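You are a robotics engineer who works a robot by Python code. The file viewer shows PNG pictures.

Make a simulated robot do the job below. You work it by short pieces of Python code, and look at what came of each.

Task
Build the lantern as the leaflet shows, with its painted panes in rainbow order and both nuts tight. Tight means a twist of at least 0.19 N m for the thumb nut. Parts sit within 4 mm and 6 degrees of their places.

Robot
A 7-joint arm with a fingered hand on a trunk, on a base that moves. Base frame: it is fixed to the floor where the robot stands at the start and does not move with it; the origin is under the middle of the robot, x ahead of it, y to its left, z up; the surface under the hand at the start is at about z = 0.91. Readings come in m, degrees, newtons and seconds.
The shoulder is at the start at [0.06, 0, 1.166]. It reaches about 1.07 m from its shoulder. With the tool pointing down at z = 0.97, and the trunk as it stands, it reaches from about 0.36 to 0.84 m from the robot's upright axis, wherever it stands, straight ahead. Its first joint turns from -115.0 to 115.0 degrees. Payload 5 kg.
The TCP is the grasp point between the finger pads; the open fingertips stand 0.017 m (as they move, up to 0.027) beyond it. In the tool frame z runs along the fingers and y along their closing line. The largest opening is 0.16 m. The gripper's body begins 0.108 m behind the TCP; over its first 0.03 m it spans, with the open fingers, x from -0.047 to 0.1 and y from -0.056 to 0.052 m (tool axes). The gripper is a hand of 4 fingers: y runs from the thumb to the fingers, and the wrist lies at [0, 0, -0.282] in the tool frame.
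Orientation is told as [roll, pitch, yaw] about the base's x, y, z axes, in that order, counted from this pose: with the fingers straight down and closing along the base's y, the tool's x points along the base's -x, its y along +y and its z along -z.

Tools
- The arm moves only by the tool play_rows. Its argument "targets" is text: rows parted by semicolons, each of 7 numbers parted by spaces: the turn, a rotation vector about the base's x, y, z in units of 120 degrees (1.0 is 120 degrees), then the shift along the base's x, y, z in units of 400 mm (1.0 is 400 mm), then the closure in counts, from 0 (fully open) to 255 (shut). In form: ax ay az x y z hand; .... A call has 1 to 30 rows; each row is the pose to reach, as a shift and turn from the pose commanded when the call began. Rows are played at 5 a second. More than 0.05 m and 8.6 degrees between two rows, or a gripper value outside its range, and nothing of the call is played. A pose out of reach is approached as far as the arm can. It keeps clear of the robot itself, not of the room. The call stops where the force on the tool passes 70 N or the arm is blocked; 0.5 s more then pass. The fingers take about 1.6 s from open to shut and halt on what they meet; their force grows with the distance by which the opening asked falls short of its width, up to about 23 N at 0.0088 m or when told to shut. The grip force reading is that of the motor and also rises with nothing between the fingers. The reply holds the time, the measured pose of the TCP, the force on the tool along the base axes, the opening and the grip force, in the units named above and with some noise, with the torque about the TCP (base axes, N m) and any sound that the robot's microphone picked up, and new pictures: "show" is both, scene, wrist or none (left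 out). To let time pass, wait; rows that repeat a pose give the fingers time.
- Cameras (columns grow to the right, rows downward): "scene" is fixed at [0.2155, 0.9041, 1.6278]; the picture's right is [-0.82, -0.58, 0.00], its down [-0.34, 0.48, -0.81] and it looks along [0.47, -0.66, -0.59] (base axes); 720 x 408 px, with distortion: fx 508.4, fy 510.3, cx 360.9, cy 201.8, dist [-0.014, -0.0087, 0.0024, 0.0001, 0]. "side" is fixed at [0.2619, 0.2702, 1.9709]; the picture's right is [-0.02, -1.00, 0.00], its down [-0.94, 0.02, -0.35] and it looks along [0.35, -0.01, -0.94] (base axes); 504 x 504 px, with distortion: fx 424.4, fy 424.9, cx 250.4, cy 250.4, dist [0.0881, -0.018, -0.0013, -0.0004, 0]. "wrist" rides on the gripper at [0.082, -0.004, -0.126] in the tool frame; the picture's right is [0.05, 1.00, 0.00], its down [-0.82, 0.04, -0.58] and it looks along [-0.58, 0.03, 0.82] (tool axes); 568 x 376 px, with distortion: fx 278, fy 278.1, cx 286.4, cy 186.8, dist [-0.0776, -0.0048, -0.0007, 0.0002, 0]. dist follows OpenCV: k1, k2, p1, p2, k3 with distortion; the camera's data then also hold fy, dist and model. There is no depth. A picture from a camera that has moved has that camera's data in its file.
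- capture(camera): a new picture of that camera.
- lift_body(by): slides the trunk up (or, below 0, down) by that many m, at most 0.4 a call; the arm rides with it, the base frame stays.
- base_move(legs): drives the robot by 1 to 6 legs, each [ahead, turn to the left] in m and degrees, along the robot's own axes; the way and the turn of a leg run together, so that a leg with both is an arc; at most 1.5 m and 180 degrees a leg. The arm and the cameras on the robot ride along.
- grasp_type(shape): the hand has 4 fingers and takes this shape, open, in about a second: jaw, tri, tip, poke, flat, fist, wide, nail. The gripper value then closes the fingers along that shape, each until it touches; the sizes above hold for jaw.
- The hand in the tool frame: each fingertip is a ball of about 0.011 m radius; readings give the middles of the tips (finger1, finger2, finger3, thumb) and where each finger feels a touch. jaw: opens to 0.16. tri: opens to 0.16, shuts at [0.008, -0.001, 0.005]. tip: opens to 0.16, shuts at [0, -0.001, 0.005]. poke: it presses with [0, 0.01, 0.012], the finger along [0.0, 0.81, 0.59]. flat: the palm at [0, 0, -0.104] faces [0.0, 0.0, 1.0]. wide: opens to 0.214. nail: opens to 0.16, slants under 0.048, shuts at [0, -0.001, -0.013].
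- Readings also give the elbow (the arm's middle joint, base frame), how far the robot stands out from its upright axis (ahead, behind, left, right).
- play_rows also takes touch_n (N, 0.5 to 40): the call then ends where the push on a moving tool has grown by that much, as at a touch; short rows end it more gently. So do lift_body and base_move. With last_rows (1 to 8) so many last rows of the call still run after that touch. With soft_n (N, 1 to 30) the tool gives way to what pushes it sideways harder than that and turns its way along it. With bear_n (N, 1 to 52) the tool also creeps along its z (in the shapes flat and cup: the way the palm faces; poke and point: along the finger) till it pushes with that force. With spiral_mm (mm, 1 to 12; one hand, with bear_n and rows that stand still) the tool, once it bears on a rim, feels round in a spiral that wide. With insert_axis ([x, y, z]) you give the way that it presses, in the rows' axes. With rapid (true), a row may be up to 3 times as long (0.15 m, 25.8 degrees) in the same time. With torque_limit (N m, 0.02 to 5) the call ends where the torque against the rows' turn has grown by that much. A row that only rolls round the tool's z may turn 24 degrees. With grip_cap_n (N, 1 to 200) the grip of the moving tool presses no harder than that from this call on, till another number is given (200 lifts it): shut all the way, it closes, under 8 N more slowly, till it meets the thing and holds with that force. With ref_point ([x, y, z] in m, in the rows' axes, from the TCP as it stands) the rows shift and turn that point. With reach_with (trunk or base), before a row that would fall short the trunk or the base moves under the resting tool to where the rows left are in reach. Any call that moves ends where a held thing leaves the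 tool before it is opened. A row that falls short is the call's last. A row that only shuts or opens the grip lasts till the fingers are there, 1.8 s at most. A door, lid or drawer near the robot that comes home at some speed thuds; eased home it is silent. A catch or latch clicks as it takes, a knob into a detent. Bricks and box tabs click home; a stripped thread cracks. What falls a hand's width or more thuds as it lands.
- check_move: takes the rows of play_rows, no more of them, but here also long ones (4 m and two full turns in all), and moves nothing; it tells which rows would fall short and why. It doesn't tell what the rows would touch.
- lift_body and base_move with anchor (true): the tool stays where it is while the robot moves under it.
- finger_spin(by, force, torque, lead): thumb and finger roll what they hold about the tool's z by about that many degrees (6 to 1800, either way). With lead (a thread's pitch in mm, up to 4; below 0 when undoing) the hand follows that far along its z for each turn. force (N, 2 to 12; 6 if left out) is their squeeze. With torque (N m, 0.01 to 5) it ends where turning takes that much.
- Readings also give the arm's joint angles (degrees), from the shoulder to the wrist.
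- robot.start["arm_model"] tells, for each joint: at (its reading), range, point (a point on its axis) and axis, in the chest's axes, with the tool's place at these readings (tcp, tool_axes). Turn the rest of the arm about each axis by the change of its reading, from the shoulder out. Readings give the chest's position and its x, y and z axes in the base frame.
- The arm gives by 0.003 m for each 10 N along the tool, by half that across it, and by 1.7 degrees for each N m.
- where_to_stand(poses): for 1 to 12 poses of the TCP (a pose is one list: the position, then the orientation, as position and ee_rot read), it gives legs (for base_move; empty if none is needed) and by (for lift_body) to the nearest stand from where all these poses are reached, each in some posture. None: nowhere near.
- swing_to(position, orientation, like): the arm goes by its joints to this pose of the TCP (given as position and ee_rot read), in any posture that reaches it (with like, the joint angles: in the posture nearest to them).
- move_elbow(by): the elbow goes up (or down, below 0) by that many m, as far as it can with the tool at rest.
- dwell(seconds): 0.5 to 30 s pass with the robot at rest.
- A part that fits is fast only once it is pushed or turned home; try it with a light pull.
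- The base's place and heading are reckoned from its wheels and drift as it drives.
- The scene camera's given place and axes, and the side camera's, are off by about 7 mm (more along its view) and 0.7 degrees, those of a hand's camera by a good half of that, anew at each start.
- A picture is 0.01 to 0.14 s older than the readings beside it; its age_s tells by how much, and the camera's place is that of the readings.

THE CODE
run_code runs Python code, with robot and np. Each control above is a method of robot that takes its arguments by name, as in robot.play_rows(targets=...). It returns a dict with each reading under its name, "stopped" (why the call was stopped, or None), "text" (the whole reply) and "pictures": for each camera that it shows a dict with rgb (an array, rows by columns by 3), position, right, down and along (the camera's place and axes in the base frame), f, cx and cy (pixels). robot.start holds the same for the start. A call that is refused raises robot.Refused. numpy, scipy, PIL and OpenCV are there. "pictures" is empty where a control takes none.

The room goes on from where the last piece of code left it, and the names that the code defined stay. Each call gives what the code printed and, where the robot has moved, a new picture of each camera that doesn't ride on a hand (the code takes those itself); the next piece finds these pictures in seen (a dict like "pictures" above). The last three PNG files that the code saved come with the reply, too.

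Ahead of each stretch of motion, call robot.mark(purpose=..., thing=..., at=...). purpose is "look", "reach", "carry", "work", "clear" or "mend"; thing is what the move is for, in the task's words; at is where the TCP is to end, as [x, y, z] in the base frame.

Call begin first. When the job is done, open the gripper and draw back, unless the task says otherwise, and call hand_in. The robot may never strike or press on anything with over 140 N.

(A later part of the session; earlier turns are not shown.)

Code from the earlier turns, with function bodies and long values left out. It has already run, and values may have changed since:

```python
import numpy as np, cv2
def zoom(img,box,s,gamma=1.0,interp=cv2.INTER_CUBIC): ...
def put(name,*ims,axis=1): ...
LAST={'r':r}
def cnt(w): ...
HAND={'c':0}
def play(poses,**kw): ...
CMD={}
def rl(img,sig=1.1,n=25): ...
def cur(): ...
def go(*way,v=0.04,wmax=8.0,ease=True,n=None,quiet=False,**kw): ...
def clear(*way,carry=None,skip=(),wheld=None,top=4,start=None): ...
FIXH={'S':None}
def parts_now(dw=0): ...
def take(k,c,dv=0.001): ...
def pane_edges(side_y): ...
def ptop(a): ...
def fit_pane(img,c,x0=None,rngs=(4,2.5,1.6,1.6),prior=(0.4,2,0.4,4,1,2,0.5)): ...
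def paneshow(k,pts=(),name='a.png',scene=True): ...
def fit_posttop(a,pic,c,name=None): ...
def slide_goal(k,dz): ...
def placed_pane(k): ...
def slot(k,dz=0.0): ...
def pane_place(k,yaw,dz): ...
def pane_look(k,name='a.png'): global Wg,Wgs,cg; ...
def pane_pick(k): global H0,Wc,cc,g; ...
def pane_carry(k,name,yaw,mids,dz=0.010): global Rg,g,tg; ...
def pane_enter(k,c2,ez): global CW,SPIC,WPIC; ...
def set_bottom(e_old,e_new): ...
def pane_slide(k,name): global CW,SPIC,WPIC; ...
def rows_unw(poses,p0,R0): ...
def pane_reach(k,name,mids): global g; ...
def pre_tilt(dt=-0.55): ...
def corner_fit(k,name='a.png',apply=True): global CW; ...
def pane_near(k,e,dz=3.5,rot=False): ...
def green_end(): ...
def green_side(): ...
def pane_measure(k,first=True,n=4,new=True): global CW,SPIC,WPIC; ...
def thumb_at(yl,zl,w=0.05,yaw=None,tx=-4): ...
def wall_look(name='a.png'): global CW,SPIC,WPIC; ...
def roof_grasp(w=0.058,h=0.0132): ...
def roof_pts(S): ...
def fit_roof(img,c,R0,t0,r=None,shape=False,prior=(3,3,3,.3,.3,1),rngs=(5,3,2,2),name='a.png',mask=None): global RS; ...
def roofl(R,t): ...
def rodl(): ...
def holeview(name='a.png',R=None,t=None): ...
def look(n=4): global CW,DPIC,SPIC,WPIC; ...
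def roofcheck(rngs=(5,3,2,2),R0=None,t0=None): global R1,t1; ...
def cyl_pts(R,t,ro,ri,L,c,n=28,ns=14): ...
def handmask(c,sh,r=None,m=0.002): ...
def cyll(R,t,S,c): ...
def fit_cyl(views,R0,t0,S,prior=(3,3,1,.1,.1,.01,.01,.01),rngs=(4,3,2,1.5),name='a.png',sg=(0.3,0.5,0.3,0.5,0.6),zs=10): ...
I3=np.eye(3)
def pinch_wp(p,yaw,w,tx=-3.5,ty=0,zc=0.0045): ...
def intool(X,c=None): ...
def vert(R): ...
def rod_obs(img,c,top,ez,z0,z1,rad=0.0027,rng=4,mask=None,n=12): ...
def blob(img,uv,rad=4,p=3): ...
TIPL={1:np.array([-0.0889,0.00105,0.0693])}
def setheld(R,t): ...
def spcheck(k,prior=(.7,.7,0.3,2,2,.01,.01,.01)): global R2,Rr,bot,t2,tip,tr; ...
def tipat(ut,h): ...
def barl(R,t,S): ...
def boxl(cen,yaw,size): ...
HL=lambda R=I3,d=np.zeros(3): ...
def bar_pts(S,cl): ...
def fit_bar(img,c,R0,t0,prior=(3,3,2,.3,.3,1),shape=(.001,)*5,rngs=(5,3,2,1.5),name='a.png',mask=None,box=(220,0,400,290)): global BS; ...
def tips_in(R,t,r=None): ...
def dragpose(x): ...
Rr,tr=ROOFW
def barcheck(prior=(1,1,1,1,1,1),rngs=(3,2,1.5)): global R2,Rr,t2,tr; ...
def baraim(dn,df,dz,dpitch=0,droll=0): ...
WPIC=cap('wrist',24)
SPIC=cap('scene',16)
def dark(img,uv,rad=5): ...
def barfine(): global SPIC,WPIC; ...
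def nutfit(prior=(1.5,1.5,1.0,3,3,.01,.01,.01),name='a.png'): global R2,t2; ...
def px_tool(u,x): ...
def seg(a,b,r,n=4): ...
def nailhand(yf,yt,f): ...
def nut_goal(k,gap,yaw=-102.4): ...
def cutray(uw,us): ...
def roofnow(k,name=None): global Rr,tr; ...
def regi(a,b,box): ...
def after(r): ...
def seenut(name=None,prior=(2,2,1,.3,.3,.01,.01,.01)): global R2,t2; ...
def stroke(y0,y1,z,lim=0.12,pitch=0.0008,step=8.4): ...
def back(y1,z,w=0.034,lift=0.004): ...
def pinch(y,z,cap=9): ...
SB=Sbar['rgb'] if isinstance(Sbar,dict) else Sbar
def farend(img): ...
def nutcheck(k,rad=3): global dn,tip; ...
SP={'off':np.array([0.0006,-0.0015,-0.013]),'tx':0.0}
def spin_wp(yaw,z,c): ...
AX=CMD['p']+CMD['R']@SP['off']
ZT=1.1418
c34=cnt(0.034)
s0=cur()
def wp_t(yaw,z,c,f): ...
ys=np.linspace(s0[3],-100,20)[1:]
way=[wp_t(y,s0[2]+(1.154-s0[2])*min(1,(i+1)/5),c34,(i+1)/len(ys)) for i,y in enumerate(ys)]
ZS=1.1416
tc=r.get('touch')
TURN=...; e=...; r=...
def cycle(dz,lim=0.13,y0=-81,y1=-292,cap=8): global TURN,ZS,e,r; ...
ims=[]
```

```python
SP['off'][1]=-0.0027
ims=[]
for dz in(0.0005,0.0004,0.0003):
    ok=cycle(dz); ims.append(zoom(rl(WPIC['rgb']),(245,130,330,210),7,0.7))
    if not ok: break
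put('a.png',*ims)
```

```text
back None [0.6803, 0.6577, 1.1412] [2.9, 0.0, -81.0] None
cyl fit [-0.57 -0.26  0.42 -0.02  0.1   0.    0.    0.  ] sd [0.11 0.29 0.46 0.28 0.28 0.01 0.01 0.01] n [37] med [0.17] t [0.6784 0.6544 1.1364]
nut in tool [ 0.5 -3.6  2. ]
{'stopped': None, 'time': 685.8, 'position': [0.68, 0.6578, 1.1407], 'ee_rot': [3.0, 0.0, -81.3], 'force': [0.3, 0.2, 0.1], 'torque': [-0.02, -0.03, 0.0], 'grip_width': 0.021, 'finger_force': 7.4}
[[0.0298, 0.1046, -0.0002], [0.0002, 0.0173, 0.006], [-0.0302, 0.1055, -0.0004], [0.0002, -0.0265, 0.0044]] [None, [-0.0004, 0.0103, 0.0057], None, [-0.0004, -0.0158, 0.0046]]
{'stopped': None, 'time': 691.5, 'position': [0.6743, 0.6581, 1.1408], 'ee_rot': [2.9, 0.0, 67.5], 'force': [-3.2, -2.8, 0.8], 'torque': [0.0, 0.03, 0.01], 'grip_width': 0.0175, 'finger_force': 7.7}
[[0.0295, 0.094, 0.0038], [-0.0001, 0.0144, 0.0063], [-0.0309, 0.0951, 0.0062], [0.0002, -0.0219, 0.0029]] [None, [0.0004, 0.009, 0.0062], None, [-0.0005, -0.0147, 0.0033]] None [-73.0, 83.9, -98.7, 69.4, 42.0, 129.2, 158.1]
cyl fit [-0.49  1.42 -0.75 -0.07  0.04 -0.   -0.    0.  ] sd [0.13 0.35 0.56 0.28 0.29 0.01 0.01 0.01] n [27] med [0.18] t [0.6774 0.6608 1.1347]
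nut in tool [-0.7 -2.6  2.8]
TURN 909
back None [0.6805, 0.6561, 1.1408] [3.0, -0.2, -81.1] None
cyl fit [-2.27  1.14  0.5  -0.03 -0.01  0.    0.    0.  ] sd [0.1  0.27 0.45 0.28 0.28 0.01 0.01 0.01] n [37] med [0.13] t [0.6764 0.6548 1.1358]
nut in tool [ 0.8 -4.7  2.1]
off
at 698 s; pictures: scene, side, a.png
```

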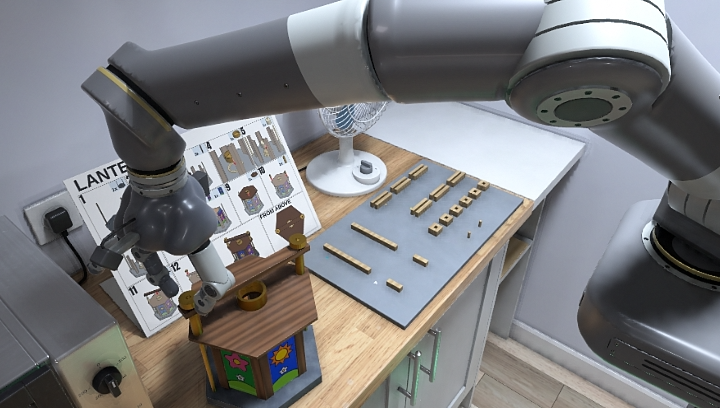

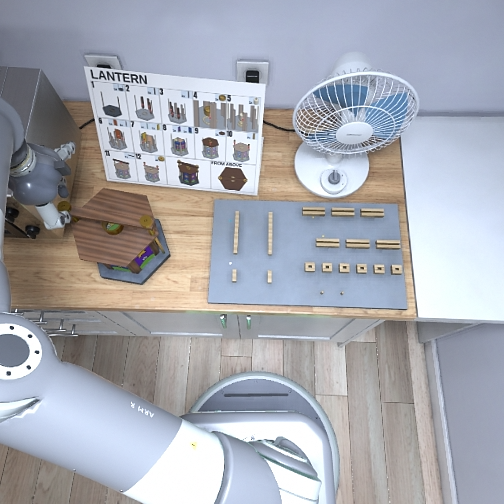

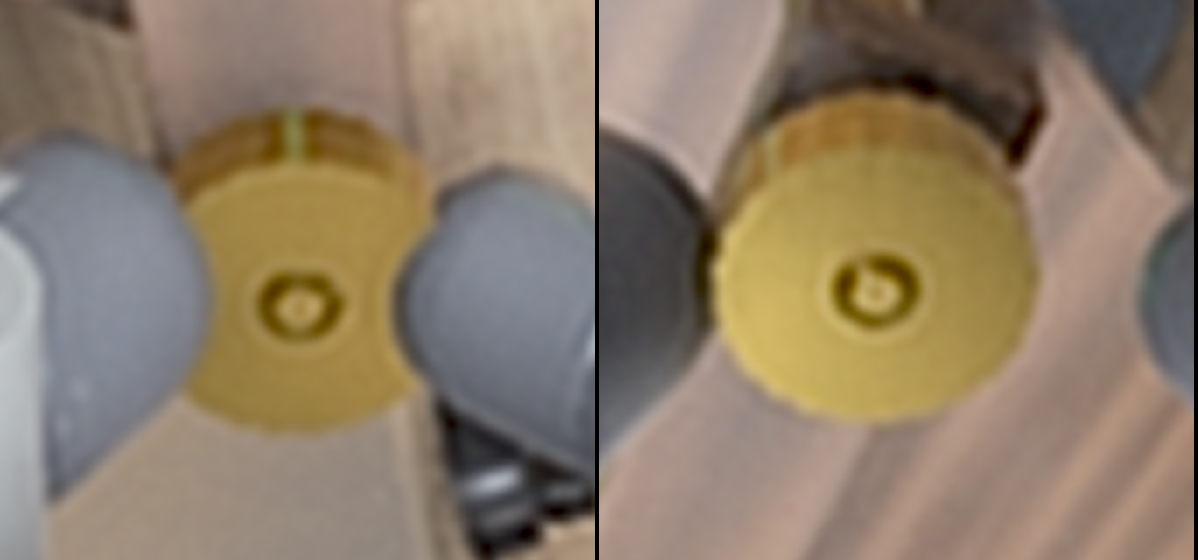

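```python
AX[:2]+=[-0.0013,-0.0003]; ZS-=0.0002
r=pinch(-81,ZS,7); tc=r.get('touch'); ims=[]
if tc and tc[1] and tc[3]:
    r=stroke(-81,-292,ZS,lim=0.13,pitch=0.0005); TURN+=-81-cur()[3]; look(5); e=seenut(); print('TURN',round(TURN)); ims.append(zoom(rl(WPIC['rgb']),(245,130,330,210),9,0.7))
    if not r['stopped']:
        ok=cycle(0.0004,cap=7); ims.append(zoom(rl(WPIC['rgb']),(245,130,330,210),9,0.7))
put('a.png',*ims)
```

```text
{'stopped': None, 'time': 699.5, 'position': [0.6784, 0.658, 1.1392], 'ee_rot': [3.0, -0.1, -81.2], 'force': [-0.1, 0.5, -0.1], 'torque': [0.04, 0.0, -0.01], 'grip_width': 0.0209, 'finger_force': 6.8}
[[0.029, 0.1231, -0.0146], [0.0008, 0.0191, 0.0067], [-0.0297, 0.1249, -0.0147], [0.0001, -0.0276, 0.0038]] [None, [-0.0005, 0.0105, 0.0058], None, [0.0028, -0.0159, 0.0048]]
{'stopped': None, 'time': 705.5, 'position': [0.6721, 0.6585, 1.1398], 'ee_rot': [2.9, 0.0, 67.9], 'force': [-0.8, -0.5, 0.0], 'torque': [0.03, 0.0, 0.02], 'grip_width': 0.0179, 'finger_force': 7.0}
[[0.0296, 0.0943, 0.004], [-0.0004, 0.0147, 0.0044], [-0.0305, 0.0932, 0.0043], [-0.0004, -0.0216, 0.0034]] [None, [0.0007, 0.0101, 0.0054], None, [0.001, -0.0146, 0.0044]] None [-73.3, 83.1, -97.9, 69.6, 41.5, 128.2, 158.4]
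cyl fit [-1.49  2.25 -0.02 -0.1  -0.03 -0.    0.    0.  ] sd [0.14 0.35 0.57 0.28 0.29 0.01 0.01 0.01] n [22] med [0.11] t [0.6759 0.6608 1.1329]
nut in tool [-0.7 -2.4  2.3]
TURN 1120
back None [0.6789, 0.6568, 1.1401] [3.0, -0.2, -81.1] None
cyl fit [-1.47  2.03  0.53 -0.11  0.04  0.    0.    0.  ] sd [0.1  0.28 0.46 0.28 0.28 0.01 0.01 0.01] n [38] med [0.2] t [0.676  0.6564 1.1349]
nut in tool [ 1.5 -3.6  1.7]
{'stopped': None, 'time': 713.5, 'position': [0.6791, 0.657, 1.1397], 'ee_rot': [3.0, -0.2, -81.3], 'force': [2.6, -1.1, -0.7], 'torque': [0.0, 0.01, 0.04], 'grip_width': 0.0232, 'finger_force': 6.8}
[[0.0301, 0.1062, -0.001], [0.0003, 0.0169, 0.0061], [-0.0297, 0.1051, 0.0001], [-0.0003, -0.0273, 0.0031]] [None, [0.0009, 0.0093, 0.0062], None, [0.0012, -0.0172, 0.0037]]
{'stopped': None, 'time': 719.2, 'position': [0.674, 0.6578, 1.1406], 'ee_rot': [3.2, -0.1, 67.7], 'force': [-3.8, -0.9, 1.8], 'torque': [0.01, 0.03, 0.01], 'grip_width': 0.0159, 'finger_force': 6.6}
[[0.0305, 0.0948, 0.0051], [0.0002, 0.0136, 0.0064], [-0.0295, 0.0934, 0.0042], [-0.0006, -0.0221, 0.004]] [None, [0.0004, 0.0085, 0.0044], None, [0.0003, -0.015, 0.0036]] None [-73.0, 83.3, -97.9, 69.5, 41.8, 128.6, 158.3]
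cyl fit [-0.02  2.05 -0.73 -0.17 -0.07 -0.   -0.    0.  ] sd [0.14 0.35 0.57 0.28 0.29 0.01 0.01 0.01] n [25] med [0.23] t [0.6763 0.6604 1.1336]
nut in tool [-0.4 -2.8  2.5]
TURN 1331
at 719 s; pictures: scene, side, a.png
```

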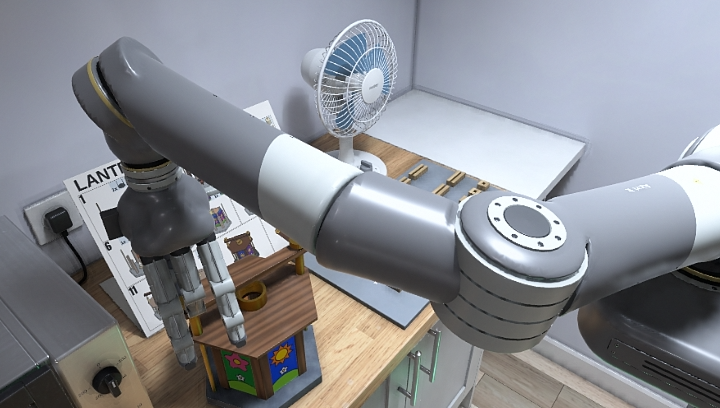

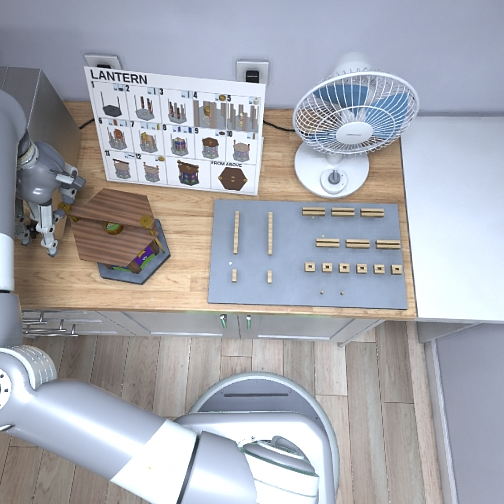

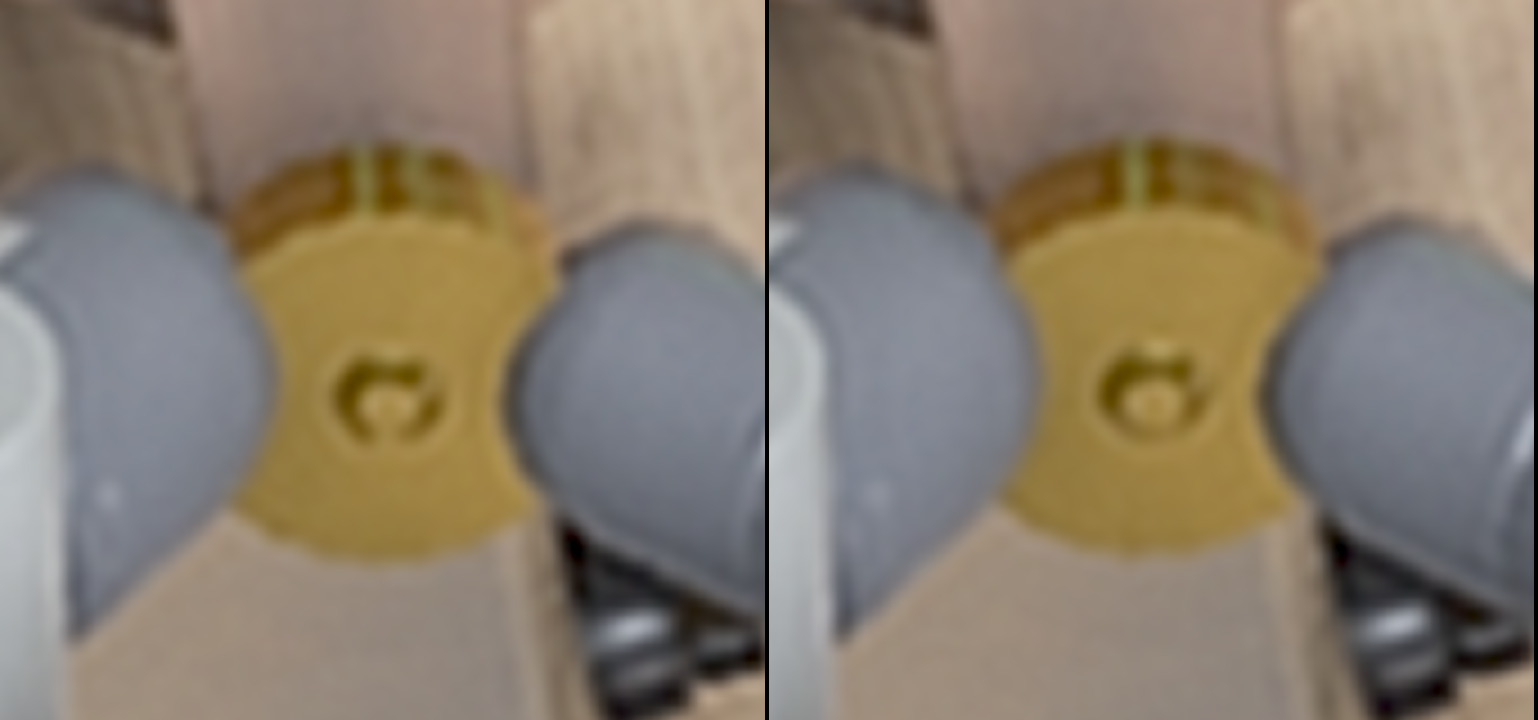

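```python
AX[:2]+=[-0.0002,0.0003]
ok=cycle(0.0004,cap=7); look(8); print('px up',farend(SPIC['rgb']))
put('a.png',zoom(rl(WPIC['rgb']),(190,90,390,240),8,0.7))
```

```text
back None [0.6796, 0.6582, 1.1383] [3.2, -0.1, -81.0] None
cyl fit [-0.8   0.77  0.63  0.06  0.05  0.    0.    0.  ] sd [0.1  0.27 0.44 0.28 0.28 0.01 0.01 0.01] n [40] med [0.2] t [0.6765 0.6566 1.1343]
nut in tool [ 0.5 -3.4  1.8]
{'stopped': None, 'time': 727.4, 'position': [0.6796, 0.6581, 1.1381], 'ee_rot': [3.2, -0.1, -81.2], 'force': [1.5, 0.1, 0.6], 'torque': [-0.02, -0.04, 0.04], 'grip_width': 0.0236, 'finger_force': 7.4}
[[0.0295, 0.1038, 0.0003], [0.0006, 0.0185, 0.0064], [-0.0302, 0.1046, -0.0004], [0.0001, -0.0267, 0.0034]] [None, [0.0005, 0.0099, 0.0043], None, [0.0013, -0.0156, 0.0036]]
{'stopped': None, 'time': 733.0, 'position': [0.6728, 0.6587, 1.139], 'ee_rot': [2.8, 0.2, 67.9], 'force': [-0.7, 0.2, 1.0], 'torque': [-0.03, -0.02, 0.11], 'grip_width': 0.0159, 'finger_force': 6.6}
[[0.0304, 0.0949, 0.0048], [-0.0001, 0.0147, 0.0062], [-0.0301, 0.0951, 0.0038], [0.0001, -0.0229, 0.0038]] [None, [-0.0014, 0.009, 0.0043], None, [0.0008, -0.016, 0.0039]] None [-73.4, 83.0, -97.2, 69.7, 41.6, 127.4, 158.9]
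cyl fit [-0.18  1.02 -0.72 -0.07  0.07 -0.   -0.    0.  ] sd [0.13 0.34 0.56 0.28 0.29 0.01 0.01 0.01] n [26] med [0.19] t [0.6765 0.6602 1.1331]
nut in tool [-0.4 -2.9  2.5]
TURN 1542
px up [-0.71, 0.4]
at 733 s; pictures: scene, side, a.png
```

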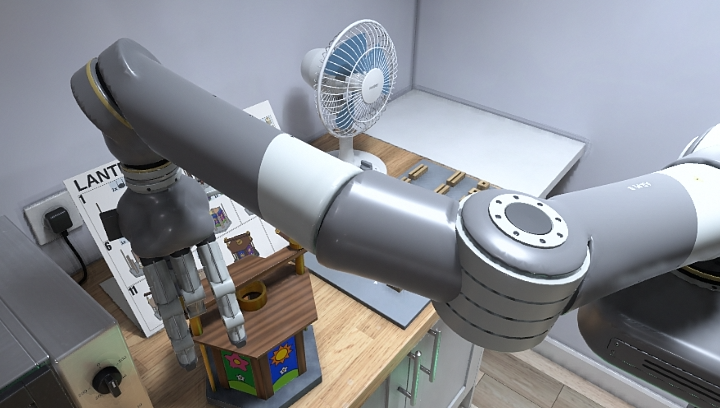

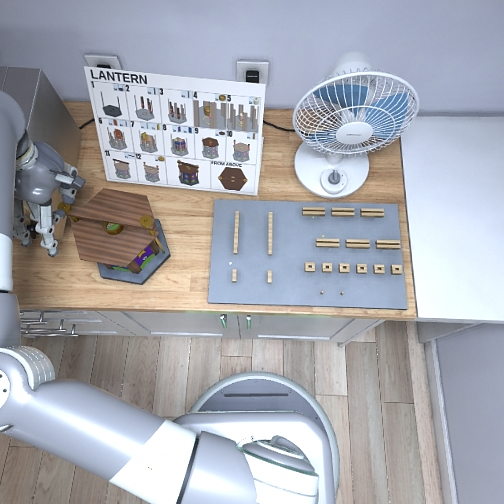

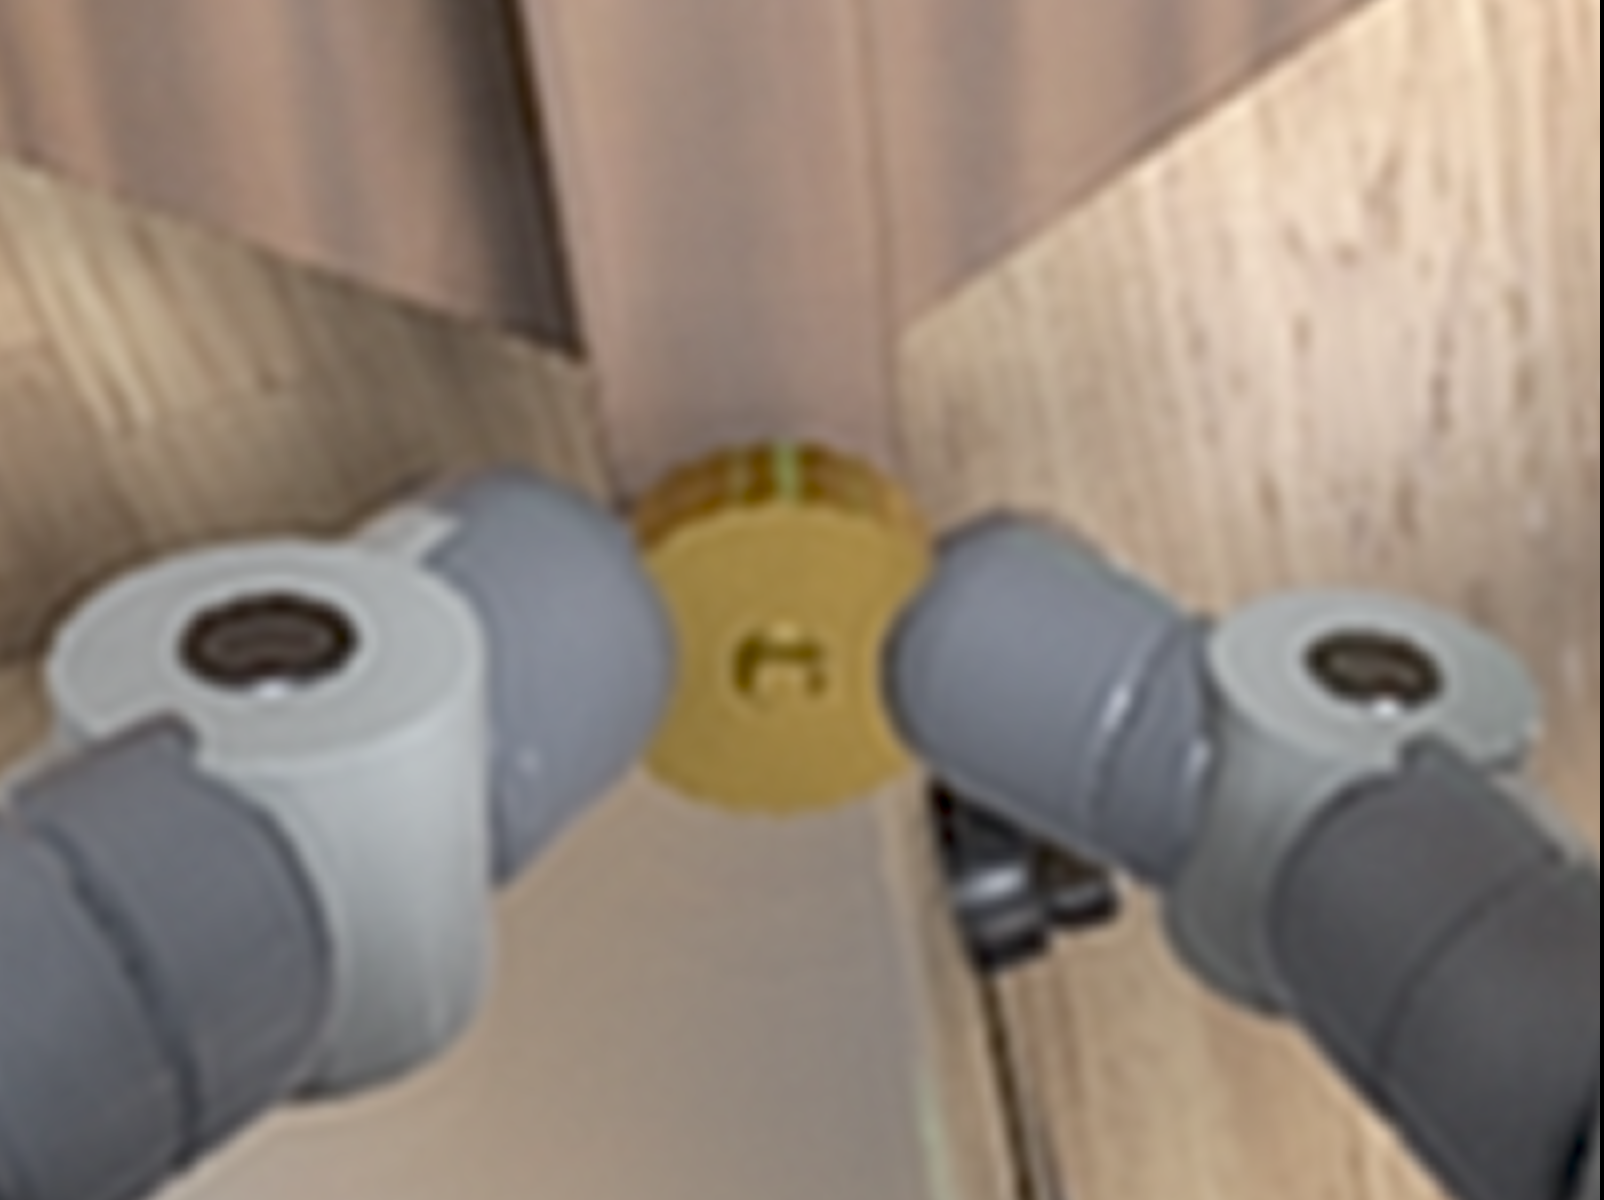

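```python
def back_short(y1,z,w=0.034):
    s=cur(); y0=s[3]; c=cnt(w)
    r=play([(CMD['p'],CMD['R'],c)],grip_cap_n=200)
    if r['grip_width']<0.029: print('not open',r['grip_width']); return r
    r=go(spin_wp((y0+y1)/2,(z+s[2])/2,c),spin_wp(y1,z,c),quiet=True); print('back',r['stopped'],r['position'],r['ee_rot'],r.get('touch')); return r
ZD=ZS-0.003
r=back_short(-252,ZD); look(4); e=seenut()
if abs(e[0])<2 and abs(e[1]+2.6)<2.2 and -2.5<e[2]<1.5:
    r=pinch(-252,ZD,16); tc=r.get('touch')
    if tc and tc[1] and tc[3]:
        r=stroke(-252,-302,ZD,lim=0.27,step=4); TURN+=-252-cur()[3]; print(r['text']); look(6); e=seenut()
put('a.png',zoom(rl(WPIC['rgb']),(190,90,390,240),8,0.7))
```

```text
back None [0.6724, 0.6574, 1.1358] [3.2, -0.1, 108.0] None
cyl fit [ 0.76 -0.54  4.39  0.31  0.06  0.   -0.    0.  ] sd [0.12 0.25 0.41 0.28 0.28 0.01 0.01 0.01] n [40] med [0.22] t [0.6752 0.6604 1.1344]
nut in tool [ 0.4 -3.2 -1.9]
{'stopped': None, 'time': 738.3, 'position': [0.6731, 0.6567, 1.1388], 'ee_rot': [3.2, -0.1, 107.9], 'force': [-0.8, -0.9, 6.8], 'torque': [-0.04, 0.01, 0.04], 'grip_width': 0.0194, 'finger_force': 15.9}
[[0.03, 0.1054, -0.0006], [-0.0005, 0.0128, 0.0036], [-0.0304, 0.1041, -0.0002], [0.0006, -0.0222, 0.0039]] [None, [0.0012, 0.0087, 0.0067], None, [0.0002, -0.0162, 0.0034]]
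{'stopped': None, 'time': 741.4, 'position': [0.6731, 0.6593, 1.1394], 'ee_rot': [2.9, 0.0, 57.9], 'force': [0.8, 0.2, 3.4], 'torque': [0.0, 0.02, 0.01], 'grip_width': 0.0181, 'finger_force': 16.2}
[[0.0299, 0.0941, 0.0049], [-0.0003, 0.014, 0.0045], [-0.0306, 0.0953, 0.0046], [-0.0002, -0.0219, 0.0024]] [None, [0.0006, 0.0091, 0.005], None, [-0.0002, -0.0151, 0.0032]] None [-73.2, 85.2, -100.0, 70.1, 43.3, 130.1, 166.9]
time: 741.4
position: [0.6731, 0.6593, 1.1394]
ee_rot: [2.9, 0.0, 57.9]
force: [0.8, 0.2, 3.4]
torque: [0.0, 0.02, 0.01]
grip_width: 0.0181
finger_force: 16.2
shape: tip
fingertips: [[0.0299, 0.0941, 0.0049], [-0.0003, 0.014, 0.0045], [-0.0306, 0.0953, 0.0046], [-0.0002, -0.0219, 0.0024]]
touch: [-, [0.0006, 0.0091, 0.005], -, [-0.0002, -0.0151, 0.0032]]
joint angles: [-73.2, 85.2, -100.0, 70.1, 43.3, 130.1, 166.9]
elbow: [0.3013, 0.6027, 1.3431]
joints allow a turn about the tool's z of: [30.0, -360.0]
trunk travel left (down, up): [-0.912, 0.078]
robot x, y, heading: [0.0871, 0.25, -1.3]
stands out: [0.659, 0.302, 0.512, 0.345]
chest position: [0.0863, 0.2498, 1.3052]
chest axes: [[0.9998, -0.0186, 0.0004], [0.0186, 0.9998, 0.0], [-0.0004, 0.0, 1.0]]
cyl fit [-0.02  0.01 -3.59 -0.32  0.18 -0.   -0.    0.  ] sd [0.17 0.34 0.57 0.28 0.29 0.01 0.01 0.01] n [22] med [0.23] t [0.6765 0.6595 1.1343]
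nut in tool [ 0.4 -3.4  1.7]
at 741 s; pictures: scene, side, a.png
```

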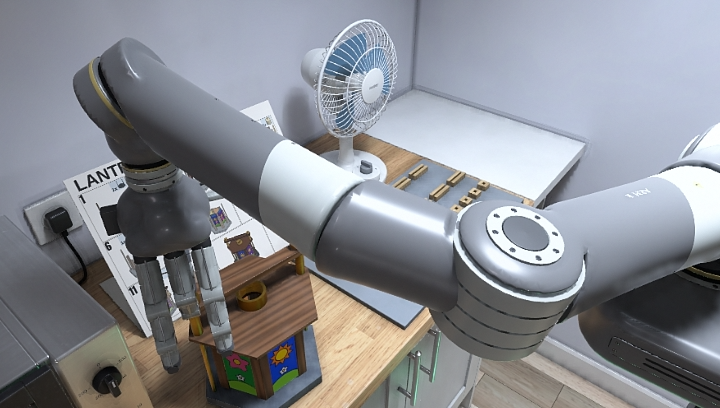

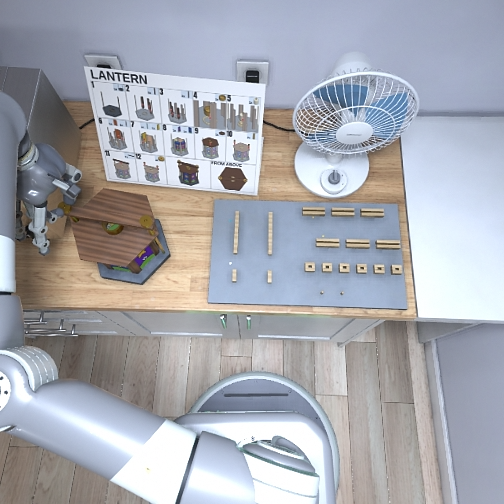

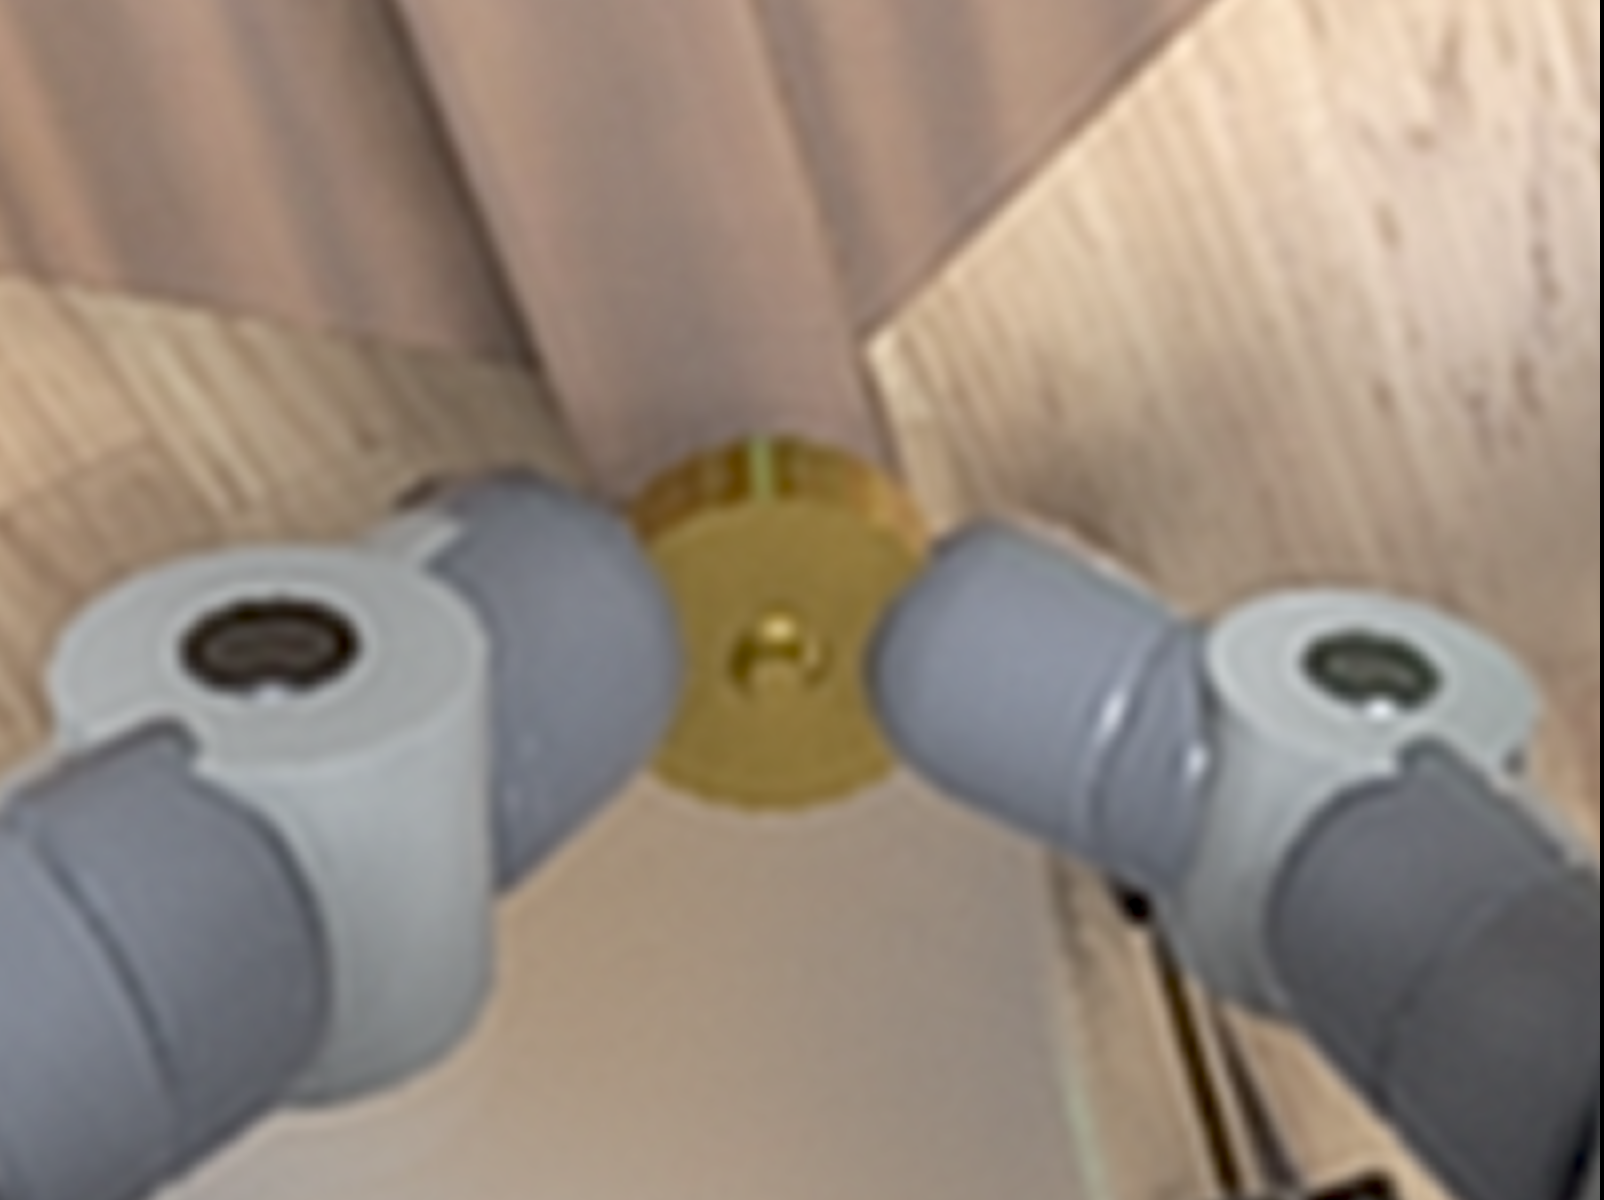

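```python
ZS=1.1385
r=back(-81,ZS); look(10); e=seenut(); print('px up',farend(SPIC['rgb']))
put('a.png',zoom(rl(SB),(170,225,330,400),5.5,0.7),zoom(rl(SPIC['rgb']),(170,225,330,400),5.5,0.7))
put('b.png',zoom(rl(WPIC['rgb']),(190,90,390,240),8,0.7))
```

```text
back None [0.6787, 0.6571, 1.1383] [3.1, -0.1, -80.9] None
cyl fit [ 0.95  0.44  0.48 -0.02  0.1   0.   -0.    0.  ] sd [0.1  0.27 0.44 0.28 0.28 0.01 0.01 0.01] n [39] med [0.18] t [0.6769 0.6558 1.1336]
nut in tool [ 0.6 -2.3  1.3]
px up [-0.91, 0.49]
at 748 s; pictures: scene, side, a.png, b.png
```

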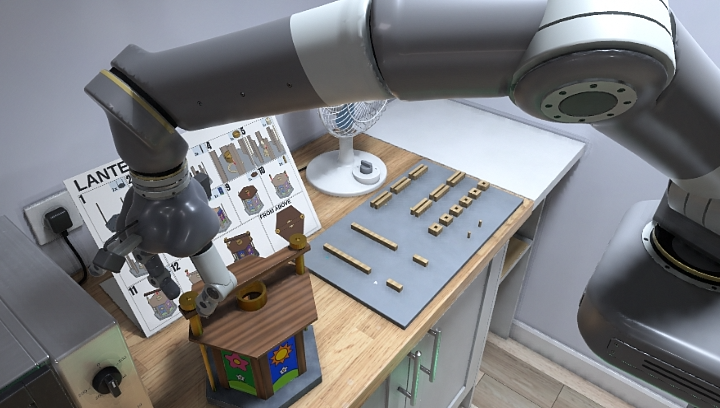

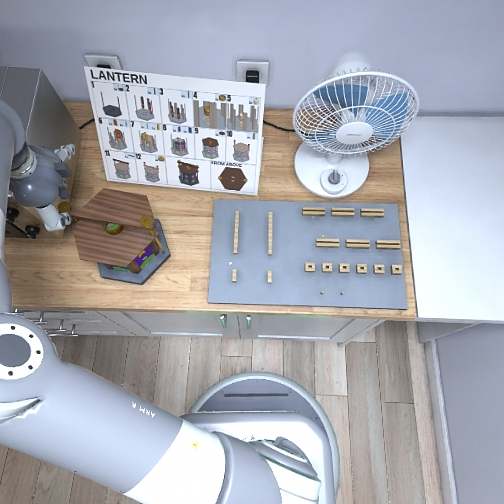

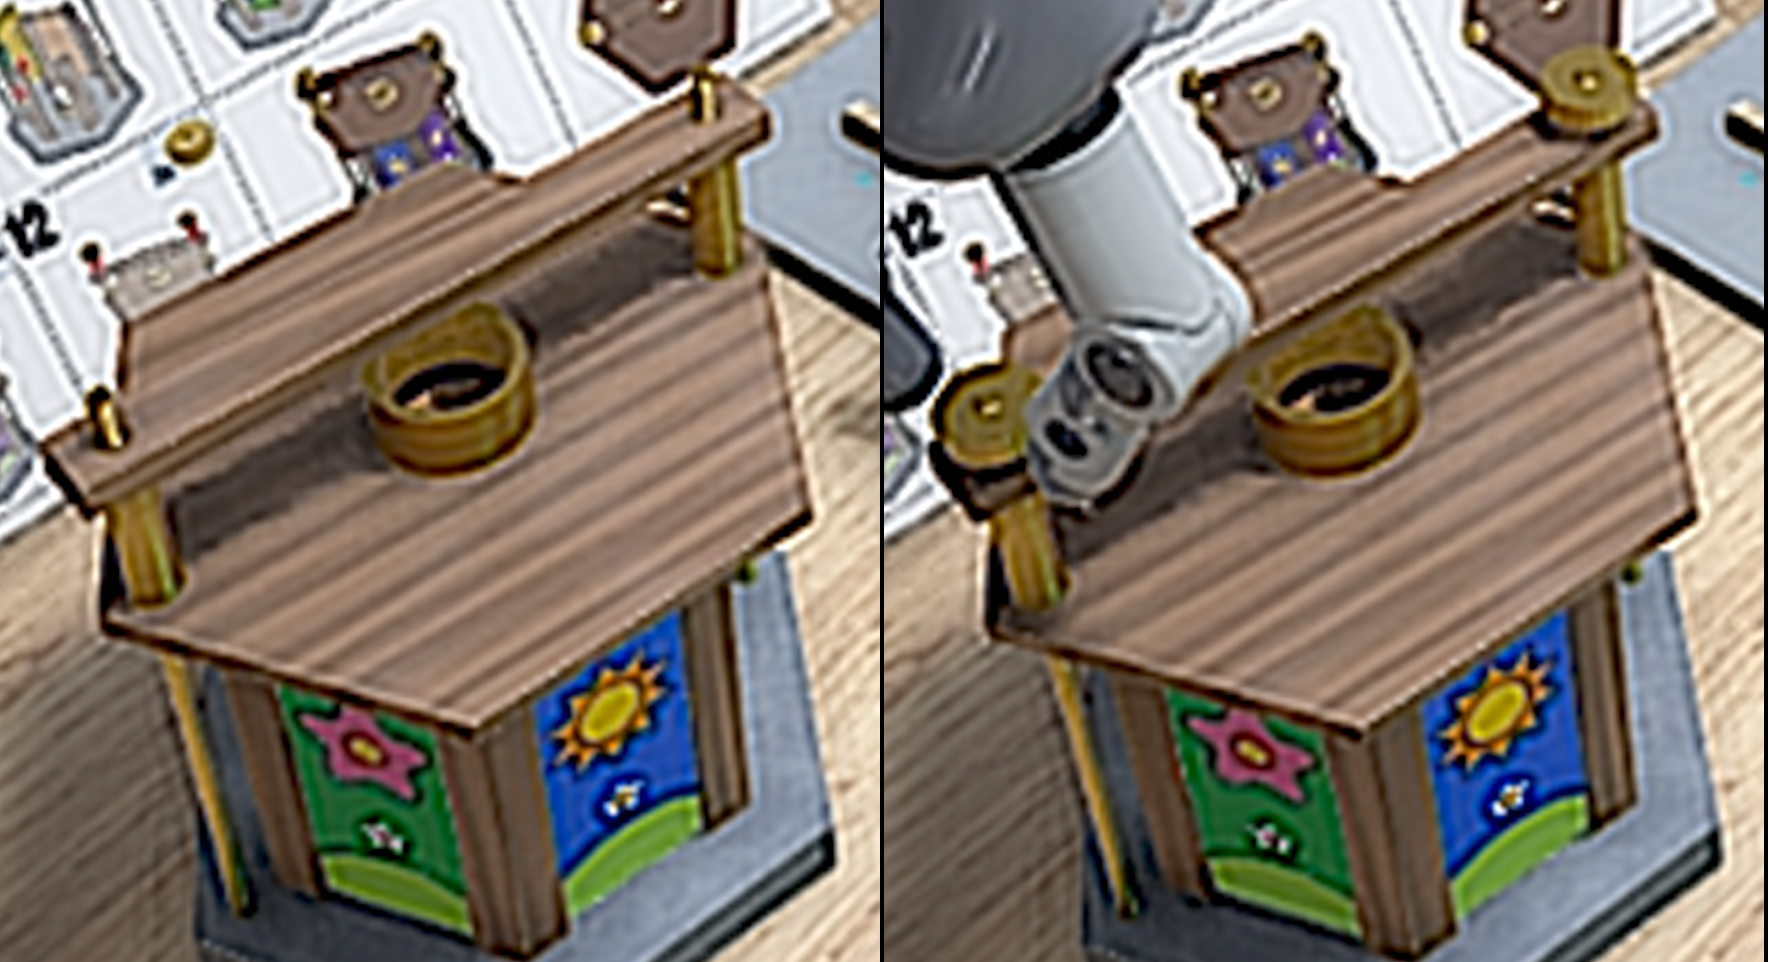

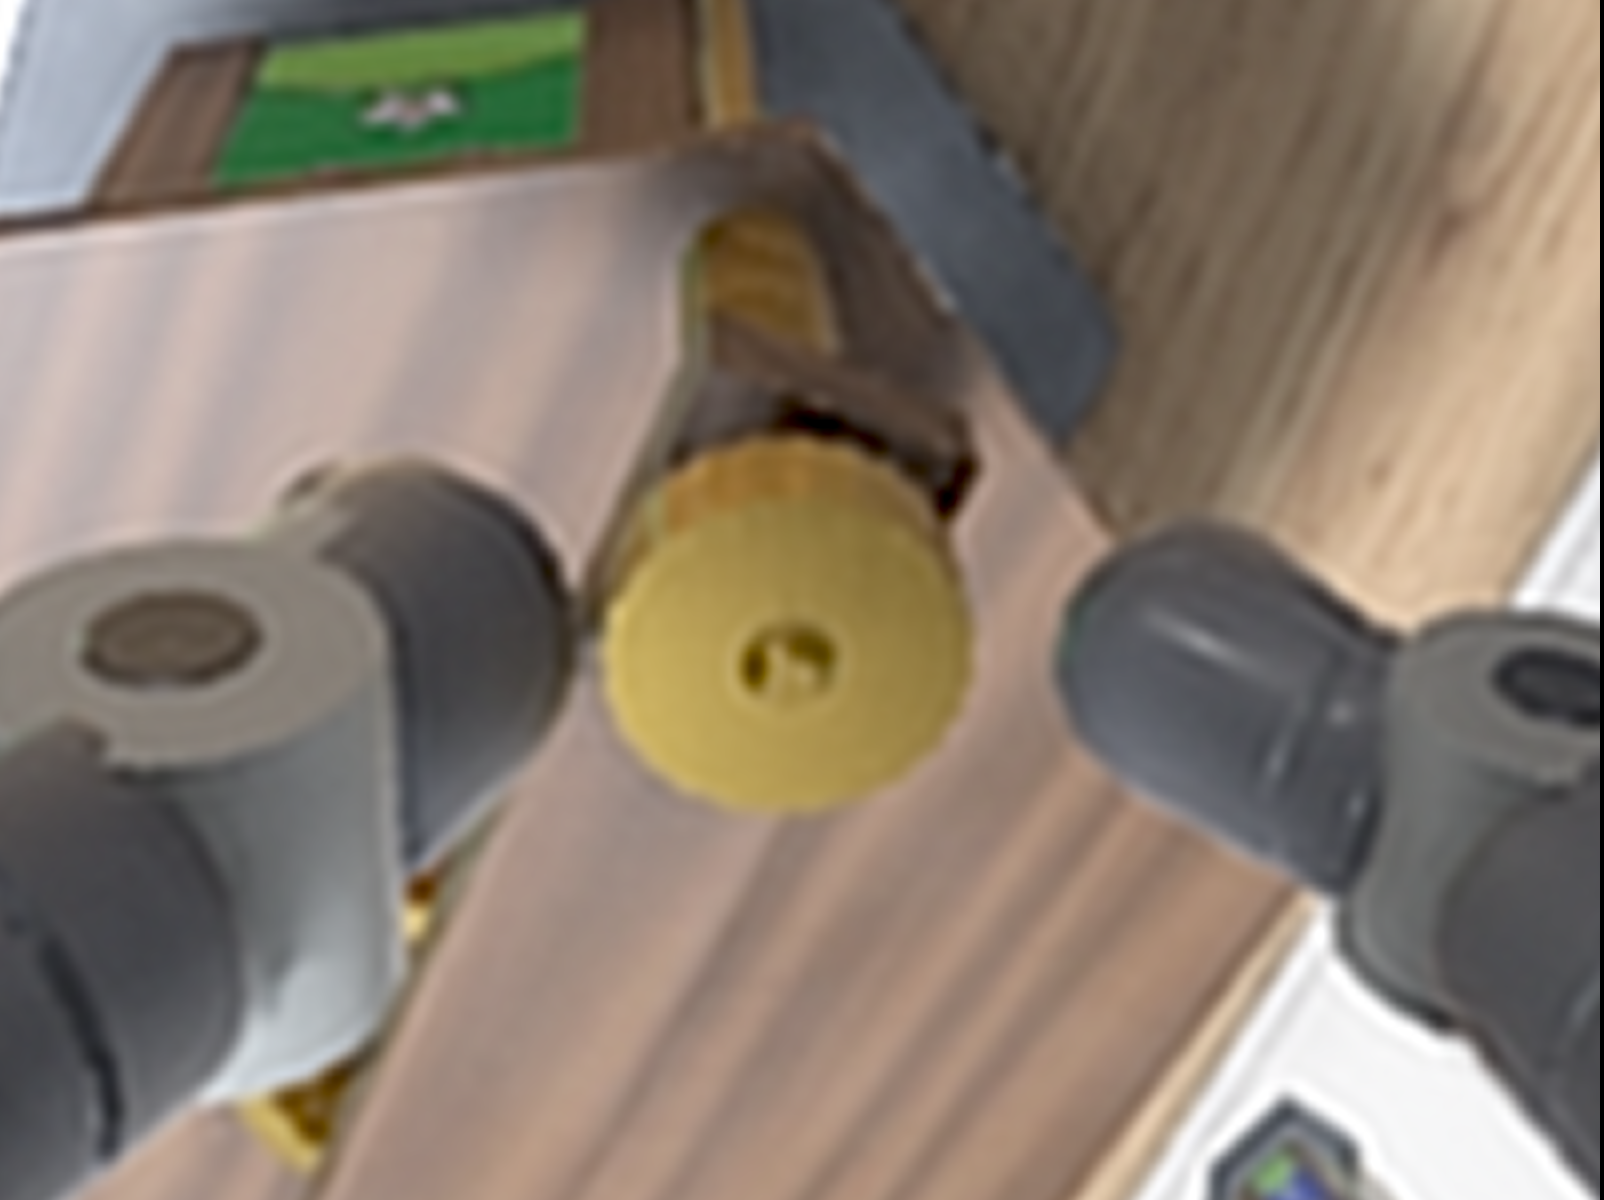

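```python
print(regi(SB,SPIC['rgb'],(205,385,290,406)),regi(SB,SPIC['rgb'],(285,330,325,392)))
r=pinch(-81,ZS-0.0005,13); look(4); Wa=WPIC; e=seenut()
r=stroke(-81,-141,ZS-0.0005,lim=0.27,step=5); TURN+=-81-cur()[3]; look(4); e=seenut(); print(TURN)
put('a.png',zoom(rl(Wa['rgb']),(245,130,330,210),10,0.7),zoom(rl(WPIC['rgb']),(245,130,330,210),10,0.7))
```

```text
(0.993, array([0.48, 0.21])) (0.994, array([ 0.42, -0.08]))
{'stopped': None, 'time': 749.5, 'position': [0.6783, 0.6573, 1.1381], 'ee_rot': [3.1, -0.1, -81.0], 'force': [-0.3, -0.5, 0.6], 'torque': [0.01, -0.02, 0.04], 'grip_width': 0.0201, 'finger_force': 12.9}
[[0.0302, 0.1029, -0.0001], [-0.0004, 0.0181, 0.0063], [-0.0293, 0.1039, 0.0002], [-0.0002, -0.0239, 0.0041]] [None, [-0.0017, 0.0103, 0.0061], None, [0.0005, -0.0143, 0.0039]]
cyl fit [ 0.35 -0.34 -0.    0.03  0.06 -0.    0.    0.  ] sd [0.13 0.33 0.53 0.28 0.28 0.01 0.01 0.01] n [30] med [0.2] t [0.6769 0.6557 1.1334]
nut in tool [ 0.2 -2.1  1.3]
{'stopped': None, 'time': 752.8, 'position': [0.6786, 0.6566, 1.139], 'ee_rot': [3.0, 0.2, -140.9], 'force': [-1.8, 0.7, 6.6], 'torque': [-0.05, -0.05, 0.02], 'grip_width': 0.0178, 'finger_force': 12.4}
[[0.0306, 0.0941, 0.0048], [0.0004, 0.0138, 0.0049], [-0.0296, 0.0944, 0.0039], [0.0001, -0.0213, 0.0022]] [None, [-0.0008, 0.01, 0.0051], None, [-0.0004, -0.015, 0.003]] None [-72.3, 60.7, -64.2, 71.4, 23.5, 91.6, 34.8]
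cyl fit [ 0.5   0.91  1.31 -0.13  0.15  0.   -0.    0.  ] sd [0.24 0.26 0.54 0.29 0.29 0.01 0.01 0.01] n [27] med [0.18] t [0.6755 0.6576 1.1369]
nut in tool [ 1.2 -2.4 -0. ]
1652.0
at 753 s; pictures: scene, side, a.png
```

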